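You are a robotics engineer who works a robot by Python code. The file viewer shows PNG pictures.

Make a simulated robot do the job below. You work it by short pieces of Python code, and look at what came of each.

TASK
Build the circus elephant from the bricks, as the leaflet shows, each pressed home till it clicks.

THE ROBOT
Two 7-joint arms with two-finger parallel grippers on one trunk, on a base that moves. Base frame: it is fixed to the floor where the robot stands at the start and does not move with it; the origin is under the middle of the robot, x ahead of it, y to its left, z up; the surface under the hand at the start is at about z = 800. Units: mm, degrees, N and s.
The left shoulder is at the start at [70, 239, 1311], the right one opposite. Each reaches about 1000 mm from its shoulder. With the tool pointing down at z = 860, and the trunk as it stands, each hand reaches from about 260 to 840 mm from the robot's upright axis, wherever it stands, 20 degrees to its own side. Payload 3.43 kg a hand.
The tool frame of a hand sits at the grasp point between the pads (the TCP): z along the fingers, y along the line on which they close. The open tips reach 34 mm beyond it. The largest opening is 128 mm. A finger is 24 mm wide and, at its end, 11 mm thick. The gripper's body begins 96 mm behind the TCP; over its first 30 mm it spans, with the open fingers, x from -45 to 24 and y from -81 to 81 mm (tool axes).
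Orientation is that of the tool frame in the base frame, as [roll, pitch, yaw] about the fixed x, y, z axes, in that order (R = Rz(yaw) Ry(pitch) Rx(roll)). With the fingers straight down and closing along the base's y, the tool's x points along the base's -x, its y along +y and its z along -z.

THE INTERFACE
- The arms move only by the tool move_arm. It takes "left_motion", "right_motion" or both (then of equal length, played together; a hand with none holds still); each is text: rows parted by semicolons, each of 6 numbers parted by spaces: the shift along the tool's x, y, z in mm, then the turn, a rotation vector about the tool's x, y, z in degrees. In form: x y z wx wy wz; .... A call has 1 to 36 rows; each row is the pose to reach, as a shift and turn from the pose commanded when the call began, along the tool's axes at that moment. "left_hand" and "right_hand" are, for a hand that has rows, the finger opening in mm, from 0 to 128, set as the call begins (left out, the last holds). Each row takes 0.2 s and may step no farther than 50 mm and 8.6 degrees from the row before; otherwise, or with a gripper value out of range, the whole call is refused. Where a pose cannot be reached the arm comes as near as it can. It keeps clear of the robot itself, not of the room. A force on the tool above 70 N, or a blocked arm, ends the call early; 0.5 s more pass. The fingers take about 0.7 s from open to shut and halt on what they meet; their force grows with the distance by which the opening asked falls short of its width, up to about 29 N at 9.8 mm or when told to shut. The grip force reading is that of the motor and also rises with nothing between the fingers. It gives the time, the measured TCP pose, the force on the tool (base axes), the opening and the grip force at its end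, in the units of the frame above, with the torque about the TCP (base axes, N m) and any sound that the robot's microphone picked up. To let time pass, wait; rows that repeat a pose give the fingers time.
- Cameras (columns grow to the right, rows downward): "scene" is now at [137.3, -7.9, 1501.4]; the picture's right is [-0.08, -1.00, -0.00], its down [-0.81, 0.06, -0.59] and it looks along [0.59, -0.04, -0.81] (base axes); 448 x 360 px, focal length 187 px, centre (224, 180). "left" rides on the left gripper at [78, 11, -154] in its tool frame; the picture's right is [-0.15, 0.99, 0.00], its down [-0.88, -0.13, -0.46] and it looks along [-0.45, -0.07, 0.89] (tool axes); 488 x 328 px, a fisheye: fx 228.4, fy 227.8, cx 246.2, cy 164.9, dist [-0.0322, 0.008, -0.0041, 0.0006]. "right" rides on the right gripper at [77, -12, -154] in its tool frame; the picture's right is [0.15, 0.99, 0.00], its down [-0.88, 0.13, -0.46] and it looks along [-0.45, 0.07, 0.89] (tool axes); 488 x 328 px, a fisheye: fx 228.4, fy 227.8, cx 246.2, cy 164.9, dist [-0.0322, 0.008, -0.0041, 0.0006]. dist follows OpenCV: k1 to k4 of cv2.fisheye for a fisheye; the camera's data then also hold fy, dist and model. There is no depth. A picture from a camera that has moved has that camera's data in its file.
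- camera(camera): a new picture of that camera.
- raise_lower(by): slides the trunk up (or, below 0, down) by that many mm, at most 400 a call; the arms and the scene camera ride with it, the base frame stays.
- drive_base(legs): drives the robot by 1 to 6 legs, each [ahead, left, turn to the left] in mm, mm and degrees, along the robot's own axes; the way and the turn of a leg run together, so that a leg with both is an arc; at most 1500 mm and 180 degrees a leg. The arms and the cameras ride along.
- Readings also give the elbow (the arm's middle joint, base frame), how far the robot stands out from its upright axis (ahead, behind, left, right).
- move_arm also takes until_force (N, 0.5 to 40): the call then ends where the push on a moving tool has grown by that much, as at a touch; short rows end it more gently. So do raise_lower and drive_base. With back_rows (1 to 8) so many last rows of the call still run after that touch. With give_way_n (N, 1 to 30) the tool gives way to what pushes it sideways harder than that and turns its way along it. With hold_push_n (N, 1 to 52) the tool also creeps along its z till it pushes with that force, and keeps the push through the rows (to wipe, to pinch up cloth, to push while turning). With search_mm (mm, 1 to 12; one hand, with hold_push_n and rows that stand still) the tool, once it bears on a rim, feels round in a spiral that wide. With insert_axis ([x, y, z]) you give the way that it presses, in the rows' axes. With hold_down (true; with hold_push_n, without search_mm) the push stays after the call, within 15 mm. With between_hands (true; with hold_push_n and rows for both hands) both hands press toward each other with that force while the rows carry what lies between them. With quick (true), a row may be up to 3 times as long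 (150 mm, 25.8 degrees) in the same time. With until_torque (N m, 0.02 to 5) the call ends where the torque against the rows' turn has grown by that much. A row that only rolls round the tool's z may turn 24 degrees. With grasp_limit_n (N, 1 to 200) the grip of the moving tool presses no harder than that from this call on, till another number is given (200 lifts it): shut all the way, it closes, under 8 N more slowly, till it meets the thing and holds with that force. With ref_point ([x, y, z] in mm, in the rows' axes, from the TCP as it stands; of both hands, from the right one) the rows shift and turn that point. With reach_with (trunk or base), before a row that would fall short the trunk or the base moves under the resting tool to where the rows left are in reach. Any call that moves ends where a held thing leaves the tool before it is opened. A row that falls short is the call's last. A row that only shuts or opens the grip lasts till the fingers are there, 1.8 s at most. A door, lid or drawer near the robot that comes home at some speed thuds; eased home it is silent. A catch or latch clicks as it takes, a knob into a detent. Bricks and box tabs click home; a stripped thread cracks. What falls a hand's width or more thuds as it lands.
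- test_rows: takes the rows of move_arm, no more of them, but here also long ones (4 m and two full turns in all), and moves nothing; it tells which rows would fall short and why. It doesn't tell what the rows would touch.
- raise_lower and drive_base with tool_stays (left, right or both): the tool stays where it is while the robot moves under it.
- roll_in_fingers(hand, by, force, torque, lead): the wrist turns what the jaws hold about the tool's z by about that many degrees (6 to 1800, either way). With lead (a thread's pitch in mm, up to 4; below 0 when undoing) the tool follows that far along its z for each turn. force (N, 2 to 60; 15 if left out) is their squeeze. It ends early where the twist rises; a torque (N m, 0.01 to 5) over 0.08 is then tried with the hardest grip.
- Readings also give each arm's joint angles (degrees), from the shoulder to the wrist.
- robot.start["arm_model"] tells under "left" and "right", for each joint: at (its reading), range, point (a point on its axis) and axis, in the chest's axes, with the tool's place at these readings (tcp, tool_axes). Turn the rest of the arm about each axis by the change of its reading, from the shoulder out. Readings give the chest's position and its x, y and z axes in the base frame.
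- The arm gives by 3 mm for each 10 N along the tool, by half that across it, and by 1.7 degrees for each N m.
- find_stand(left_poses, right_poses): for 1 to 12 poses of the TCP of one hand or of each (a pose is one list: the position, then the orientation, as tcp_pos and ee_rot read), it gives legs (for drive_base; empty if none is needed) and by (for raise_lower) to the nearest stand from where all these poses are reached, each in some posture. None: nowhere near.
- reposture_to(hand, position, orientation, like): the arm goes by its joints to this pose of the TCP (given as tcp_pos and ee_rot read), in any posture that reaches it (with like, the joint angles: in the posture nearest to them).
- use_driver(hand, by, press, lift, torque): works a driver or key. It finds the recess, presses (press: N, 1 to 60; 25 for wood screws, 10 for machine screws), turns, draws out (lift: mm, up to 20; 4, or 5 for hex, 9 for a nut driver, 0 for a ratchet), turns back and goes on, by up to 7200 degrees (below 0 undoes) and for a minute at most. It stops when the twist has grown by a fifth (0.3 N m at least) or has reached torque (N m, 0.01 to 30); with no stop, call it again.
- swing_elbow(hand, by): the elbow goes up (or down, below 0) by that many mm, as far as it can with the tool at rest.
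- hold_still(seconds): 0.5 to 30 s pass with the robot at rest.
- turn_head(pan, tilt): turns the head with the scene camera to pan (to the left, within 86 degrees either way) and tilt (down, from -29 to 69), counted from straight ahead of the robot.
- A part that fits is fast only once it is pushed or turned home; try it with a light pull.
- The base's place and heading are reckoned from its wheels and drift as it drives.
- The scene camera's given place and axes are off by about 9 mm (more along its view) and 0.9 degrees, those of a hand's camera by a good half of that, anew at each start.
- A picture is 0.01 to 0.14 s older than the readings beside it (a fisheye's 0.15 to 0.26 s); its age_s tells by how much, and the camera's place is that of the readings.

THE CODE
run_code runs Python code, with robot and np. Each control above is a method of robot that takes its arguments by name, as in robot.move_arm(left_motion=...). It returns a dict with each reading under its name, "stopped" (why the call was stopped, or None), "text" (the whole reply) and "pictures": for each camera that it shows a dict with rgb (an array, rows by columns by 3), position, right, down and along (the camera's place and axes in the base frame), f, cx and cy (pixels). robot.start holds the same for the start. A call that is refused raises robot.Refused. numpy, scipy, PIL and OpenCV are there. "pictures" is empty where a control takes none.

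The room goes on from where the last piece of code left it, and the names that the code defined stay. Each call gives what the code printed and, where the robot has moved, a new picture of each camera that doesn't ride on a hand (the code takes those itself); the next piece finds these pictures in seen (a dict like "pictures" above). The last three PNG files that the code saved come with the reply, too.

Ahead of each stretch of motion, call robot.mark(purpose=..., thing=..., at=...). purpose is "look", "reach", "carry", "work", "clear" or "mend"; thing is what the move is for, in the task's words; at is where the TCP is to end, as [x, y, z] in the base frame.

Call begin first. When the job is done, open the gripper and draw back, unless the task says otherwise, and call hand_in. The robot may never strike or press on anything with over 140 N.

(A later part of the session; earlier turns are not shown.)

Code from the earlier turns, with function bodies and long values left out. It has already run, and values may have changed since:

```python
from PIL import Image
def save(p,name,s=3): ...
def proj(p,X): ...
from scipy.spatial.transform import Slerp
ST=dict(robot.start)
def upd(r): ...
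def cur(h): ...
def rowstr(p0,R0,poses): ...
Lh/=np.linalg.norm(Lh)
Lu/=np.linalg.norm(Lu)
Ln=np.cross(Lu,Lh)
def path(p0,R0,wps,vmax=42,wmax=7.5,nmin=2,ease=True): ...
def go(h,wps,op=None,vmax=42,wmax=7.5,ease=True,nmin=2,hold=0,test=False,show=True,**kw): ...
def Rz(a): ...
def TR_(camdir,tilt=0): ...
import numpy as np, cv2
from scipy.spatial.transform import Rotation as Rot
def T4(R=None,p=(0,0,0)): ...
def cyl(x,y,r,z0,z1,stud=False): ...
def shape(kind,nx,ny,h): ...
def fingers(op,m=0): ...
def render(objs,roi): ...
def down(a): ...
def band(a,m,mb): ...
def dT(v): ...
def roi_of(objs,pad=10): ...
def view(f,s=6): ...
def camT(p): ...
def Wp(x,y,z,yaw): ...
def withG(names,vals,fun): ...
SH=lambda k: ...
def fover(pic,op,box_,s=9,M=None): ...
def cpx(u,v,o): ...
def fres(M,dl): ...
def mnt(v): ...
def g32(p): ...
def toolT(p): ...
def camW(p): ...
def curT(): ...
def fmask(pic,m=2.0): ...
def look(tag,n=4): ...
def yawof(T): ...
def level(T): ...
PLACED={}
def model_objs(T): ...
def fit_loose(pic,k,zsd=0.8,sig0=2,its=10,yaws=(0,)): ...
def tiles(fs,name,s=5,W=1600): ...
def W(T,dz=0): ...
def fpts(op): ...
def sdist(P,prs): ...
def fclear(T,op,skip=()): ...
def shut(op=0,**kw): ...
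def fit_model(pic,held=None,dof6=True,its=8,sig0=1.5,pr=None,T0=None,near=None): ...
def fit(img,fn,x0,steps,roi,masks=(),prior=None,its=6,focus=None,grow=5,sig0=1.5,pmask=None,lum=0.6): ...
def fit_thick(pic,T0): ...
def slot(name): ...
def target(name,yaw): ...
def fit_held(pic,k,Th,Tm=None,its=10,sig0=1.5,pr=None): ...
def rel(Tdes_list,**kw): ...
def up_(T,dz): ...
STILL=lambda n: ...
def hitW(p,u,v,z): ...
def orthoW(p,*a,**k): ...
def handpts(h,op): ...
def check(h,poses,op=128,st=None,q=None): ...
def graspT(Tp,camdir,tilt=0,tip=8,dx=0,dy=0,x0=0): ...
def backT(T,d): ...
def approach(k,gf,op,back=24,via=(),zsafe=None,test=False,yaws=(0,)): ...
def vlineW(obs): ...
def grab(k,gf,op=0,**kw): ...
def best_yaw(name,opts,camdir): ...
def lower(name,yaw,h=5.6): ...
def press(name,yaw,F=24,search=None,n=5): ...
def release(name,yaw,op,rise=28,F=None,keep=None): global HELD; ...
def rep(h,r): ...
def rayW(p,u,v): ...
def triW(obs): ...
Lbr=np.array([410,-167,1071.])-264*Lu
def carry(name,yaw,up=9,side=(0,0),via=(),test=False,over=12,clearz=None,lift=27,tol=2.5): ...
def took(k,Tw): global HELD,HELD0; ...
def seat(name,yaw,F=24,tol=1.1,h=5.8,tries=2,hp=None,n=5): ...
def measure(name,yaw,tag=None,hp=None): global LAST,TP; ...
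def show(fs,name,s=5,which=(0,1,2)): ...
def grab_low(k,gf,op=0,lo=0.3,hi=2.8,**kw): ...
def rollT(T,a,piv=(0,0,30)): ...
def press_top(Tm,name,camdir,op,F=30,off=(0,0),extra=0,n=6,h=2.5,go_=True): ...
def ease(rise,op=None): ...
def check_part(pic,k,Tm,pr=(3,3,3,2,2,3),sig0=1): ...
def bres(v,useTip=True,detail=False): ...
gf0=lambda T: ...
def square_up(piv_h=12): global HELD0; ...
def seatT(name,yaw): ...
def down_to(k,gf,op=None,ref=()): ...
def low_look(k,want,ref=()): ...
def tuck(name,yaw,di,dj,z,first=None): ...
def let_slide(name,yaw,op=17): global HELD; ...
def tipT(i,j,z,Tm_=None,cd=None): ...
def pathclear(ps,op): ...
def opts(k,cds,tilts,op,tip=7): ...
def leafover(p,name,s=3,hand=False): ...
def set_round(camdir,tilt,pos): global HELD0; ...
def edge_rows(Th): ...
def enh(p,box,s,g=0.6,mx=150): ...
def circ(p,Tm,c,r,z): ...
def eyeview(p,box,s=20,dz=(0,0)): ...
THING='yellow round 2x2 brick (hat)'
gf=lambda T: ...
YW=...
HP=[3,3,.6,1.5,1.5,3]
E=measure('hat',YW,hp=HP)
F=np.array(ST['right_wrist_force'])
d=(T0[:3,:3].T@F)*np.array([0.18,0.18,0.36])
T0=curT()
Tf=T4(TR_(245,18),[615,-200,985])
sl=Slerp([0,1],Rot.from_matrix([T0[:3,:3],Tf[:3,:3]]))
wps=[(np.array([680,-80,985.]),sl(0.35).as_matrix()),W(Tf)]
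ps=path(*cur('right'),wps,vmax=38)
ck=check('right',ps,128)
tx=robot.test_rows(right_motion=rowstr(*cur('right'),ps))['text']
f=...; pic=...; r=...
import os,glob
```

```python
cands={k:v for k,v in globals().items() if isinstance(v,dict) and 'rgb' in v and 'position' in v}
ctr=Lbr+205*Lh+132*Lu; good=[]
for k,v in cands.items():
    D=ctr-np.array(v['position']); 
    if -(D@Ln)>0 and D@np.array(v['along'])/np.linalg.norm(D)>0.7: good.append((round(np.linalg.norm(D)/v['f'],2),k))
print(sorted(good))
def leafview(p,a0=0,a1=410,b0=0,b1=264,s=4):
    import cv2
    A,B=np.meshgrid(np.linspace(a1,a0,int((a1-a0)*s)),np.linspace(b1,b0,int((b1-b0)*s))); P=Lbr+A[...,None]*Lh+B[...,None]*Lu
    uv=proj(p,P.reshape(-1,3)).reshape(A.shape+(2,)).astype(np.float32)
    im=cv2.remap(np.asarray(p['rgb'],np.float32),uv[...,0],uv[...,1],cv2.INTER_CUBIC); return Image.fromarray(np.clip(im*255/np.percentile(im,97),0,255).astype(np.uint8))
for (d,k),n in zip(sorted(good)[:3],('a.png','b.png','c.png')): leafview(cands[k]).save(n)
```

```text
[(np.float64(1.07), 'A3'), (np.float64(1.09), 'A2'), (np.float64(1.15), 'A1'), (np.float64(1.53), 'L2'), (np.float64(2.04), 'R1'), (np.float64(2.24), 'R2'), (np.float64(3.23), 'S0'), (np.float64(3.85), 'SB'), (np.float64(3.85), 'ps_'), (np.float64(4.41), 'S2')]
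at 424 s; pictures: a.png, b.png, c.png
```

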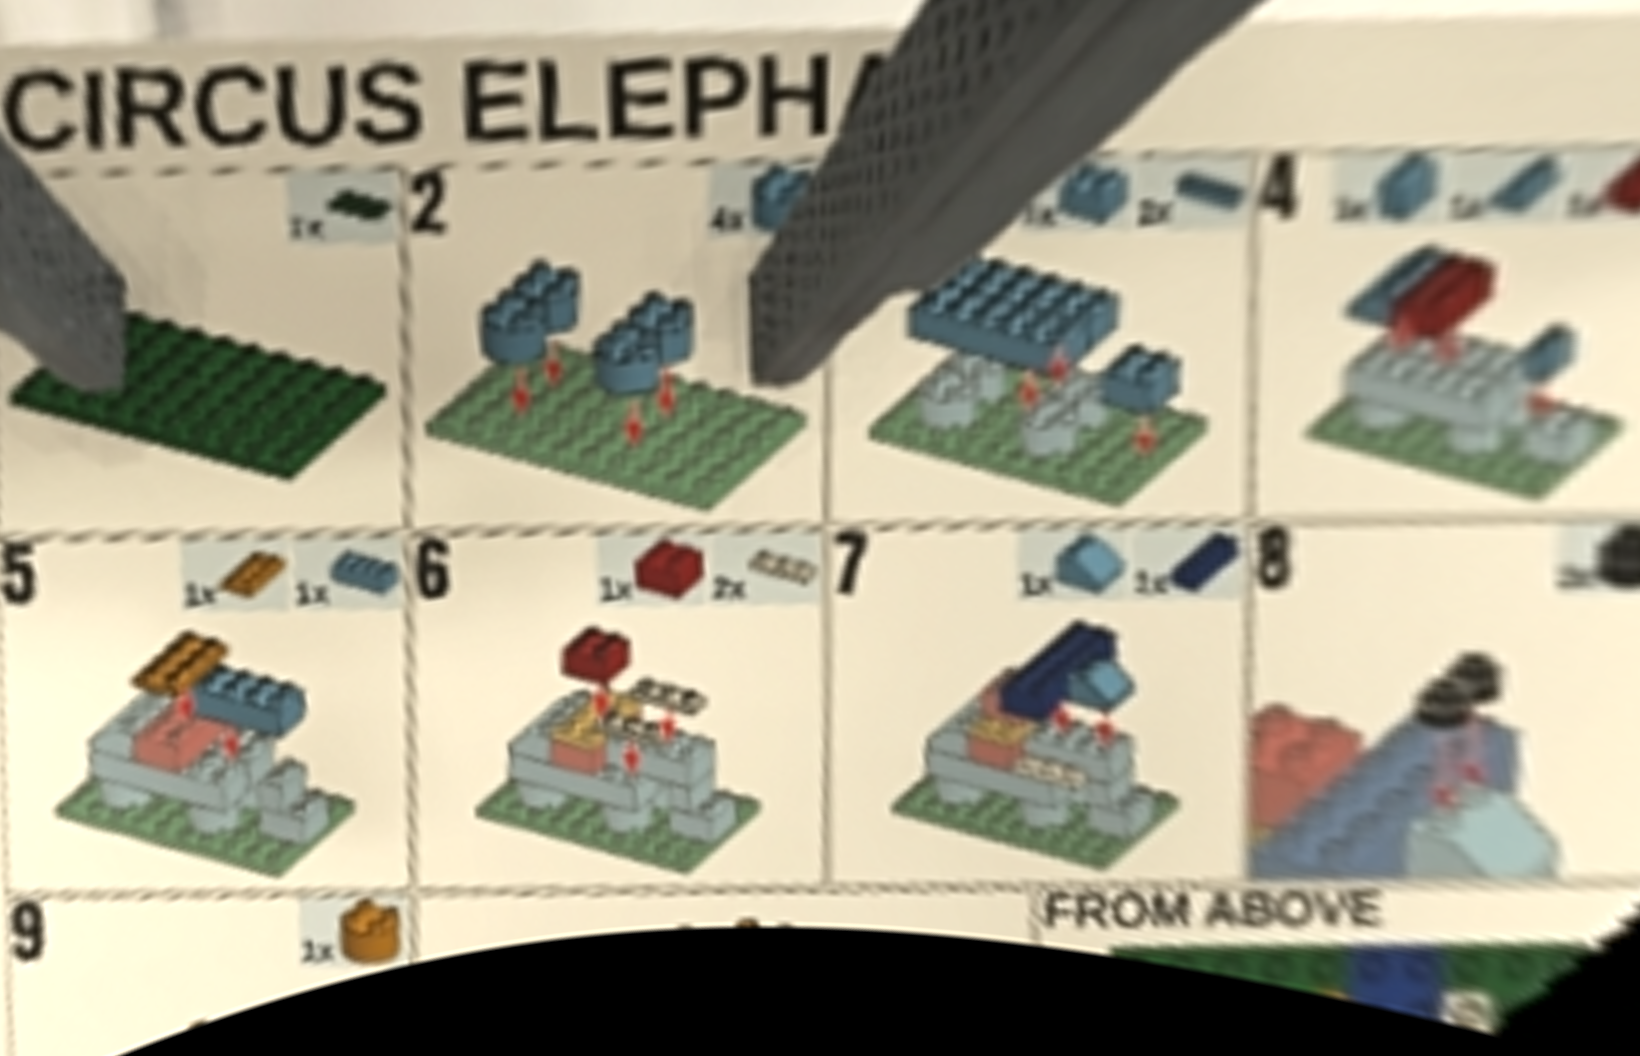

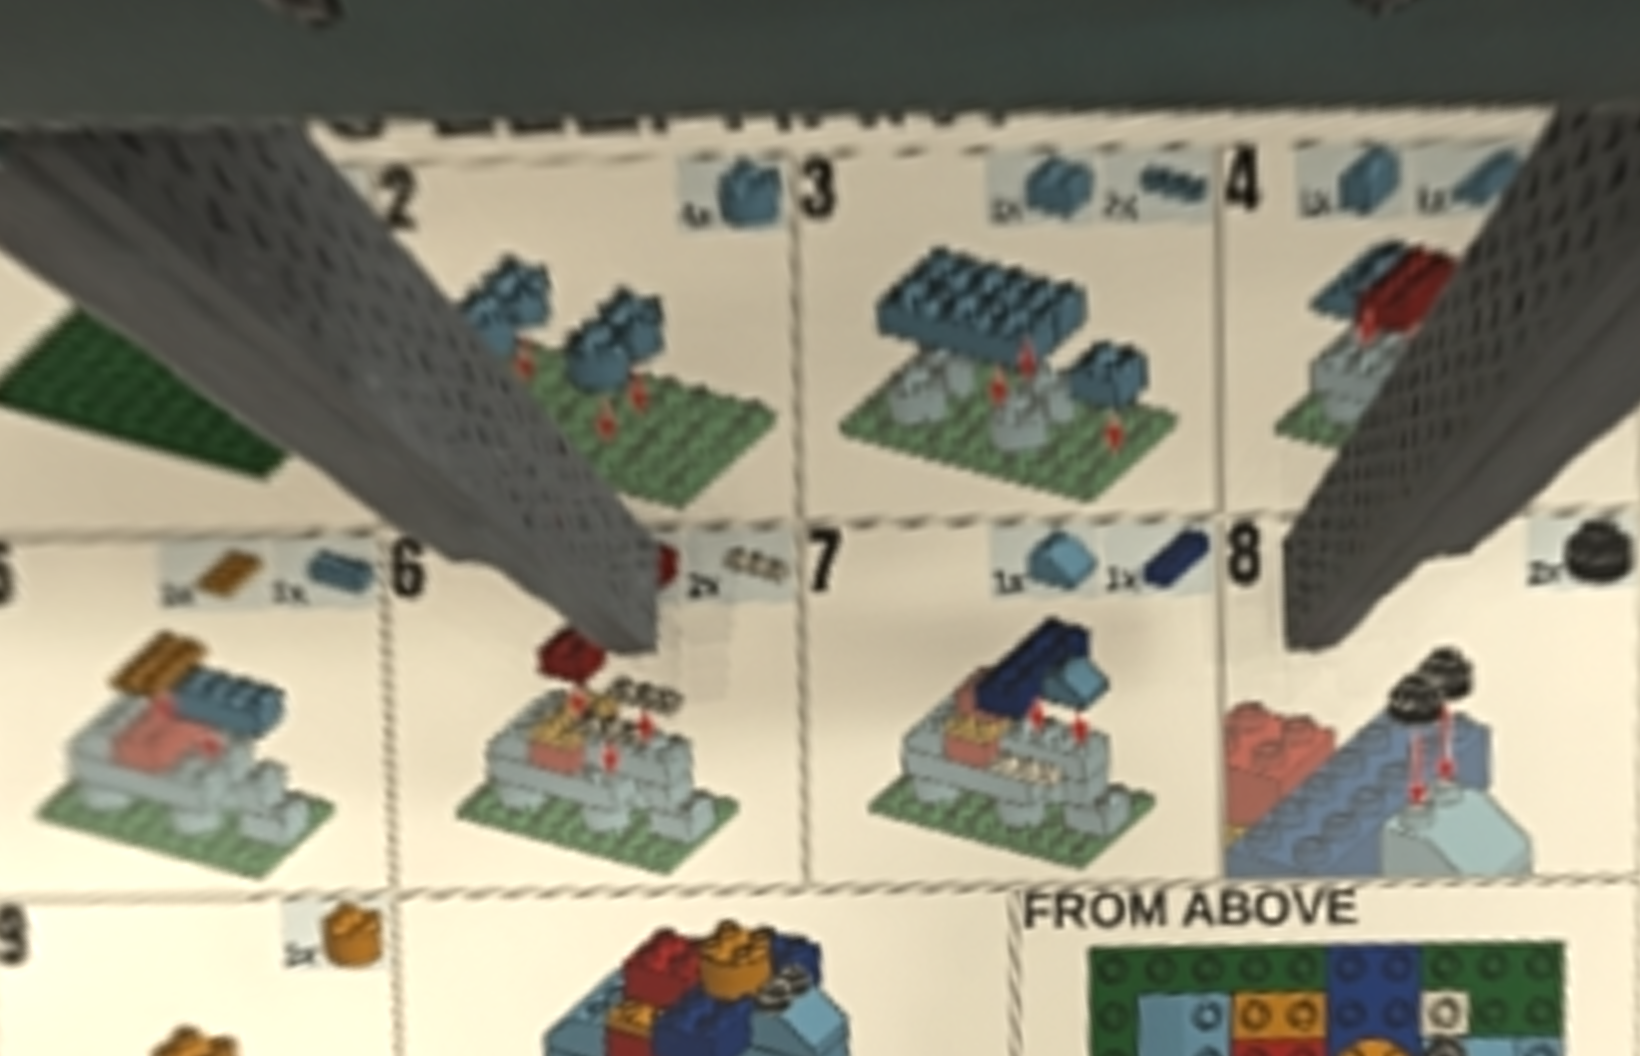

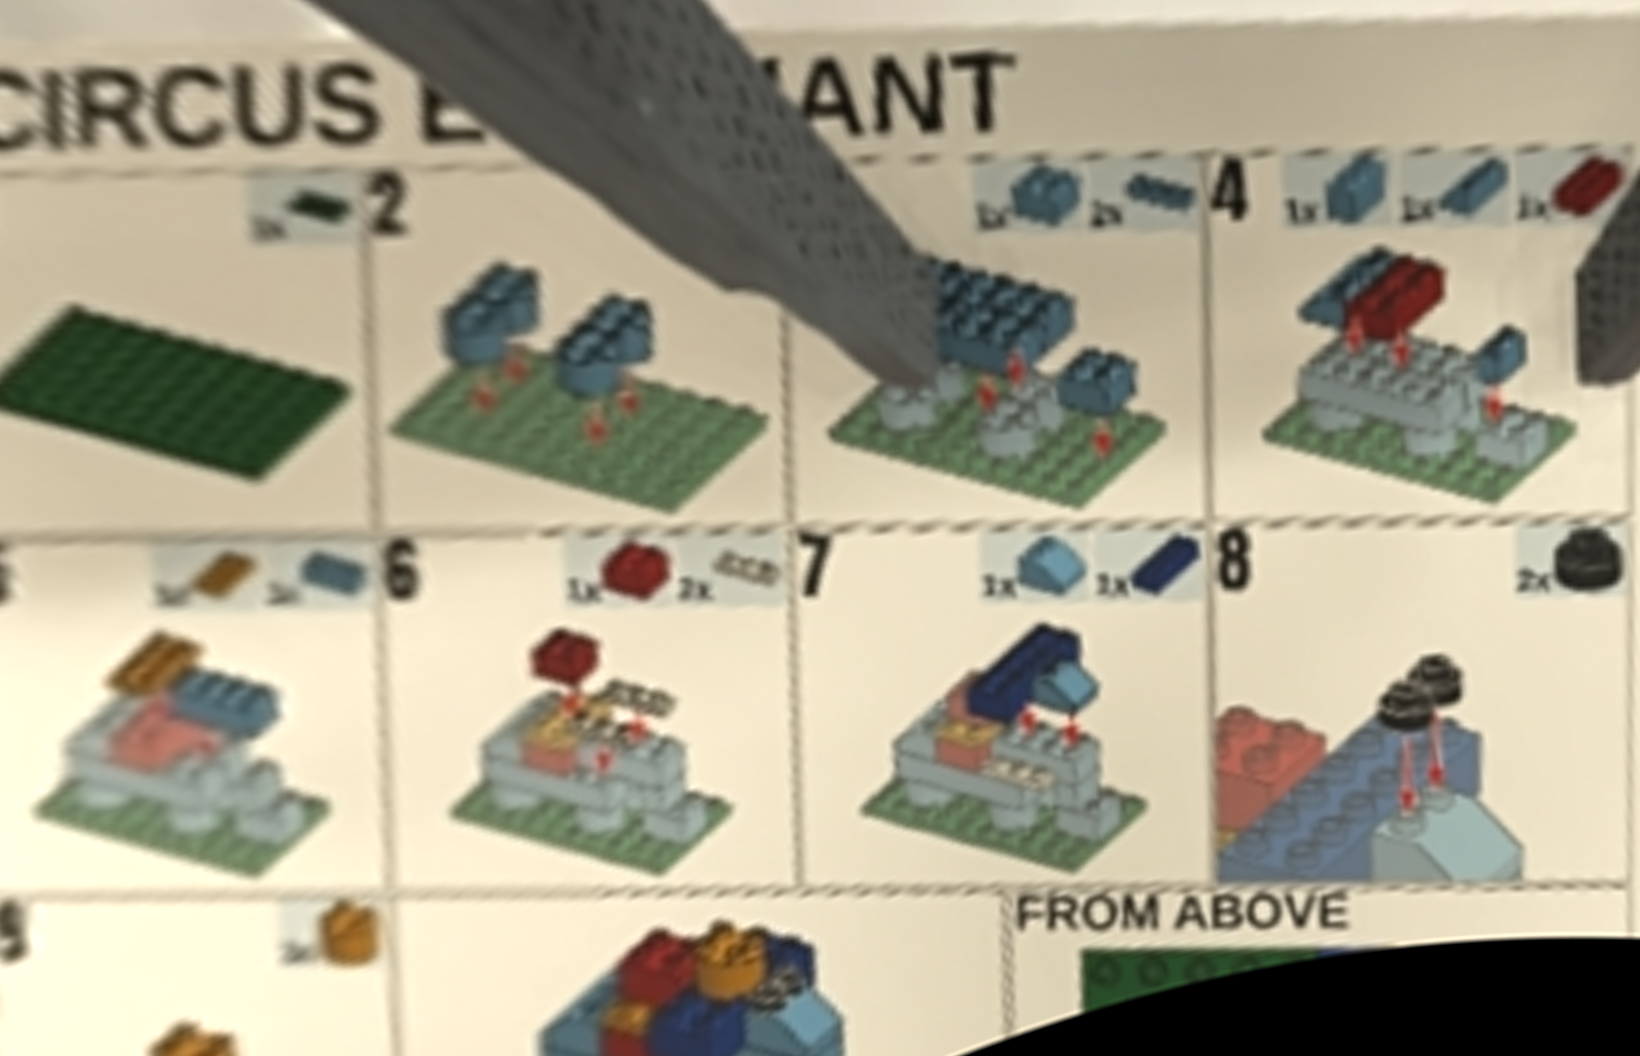

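Request:
hand_in()

```text
Handed in.
```

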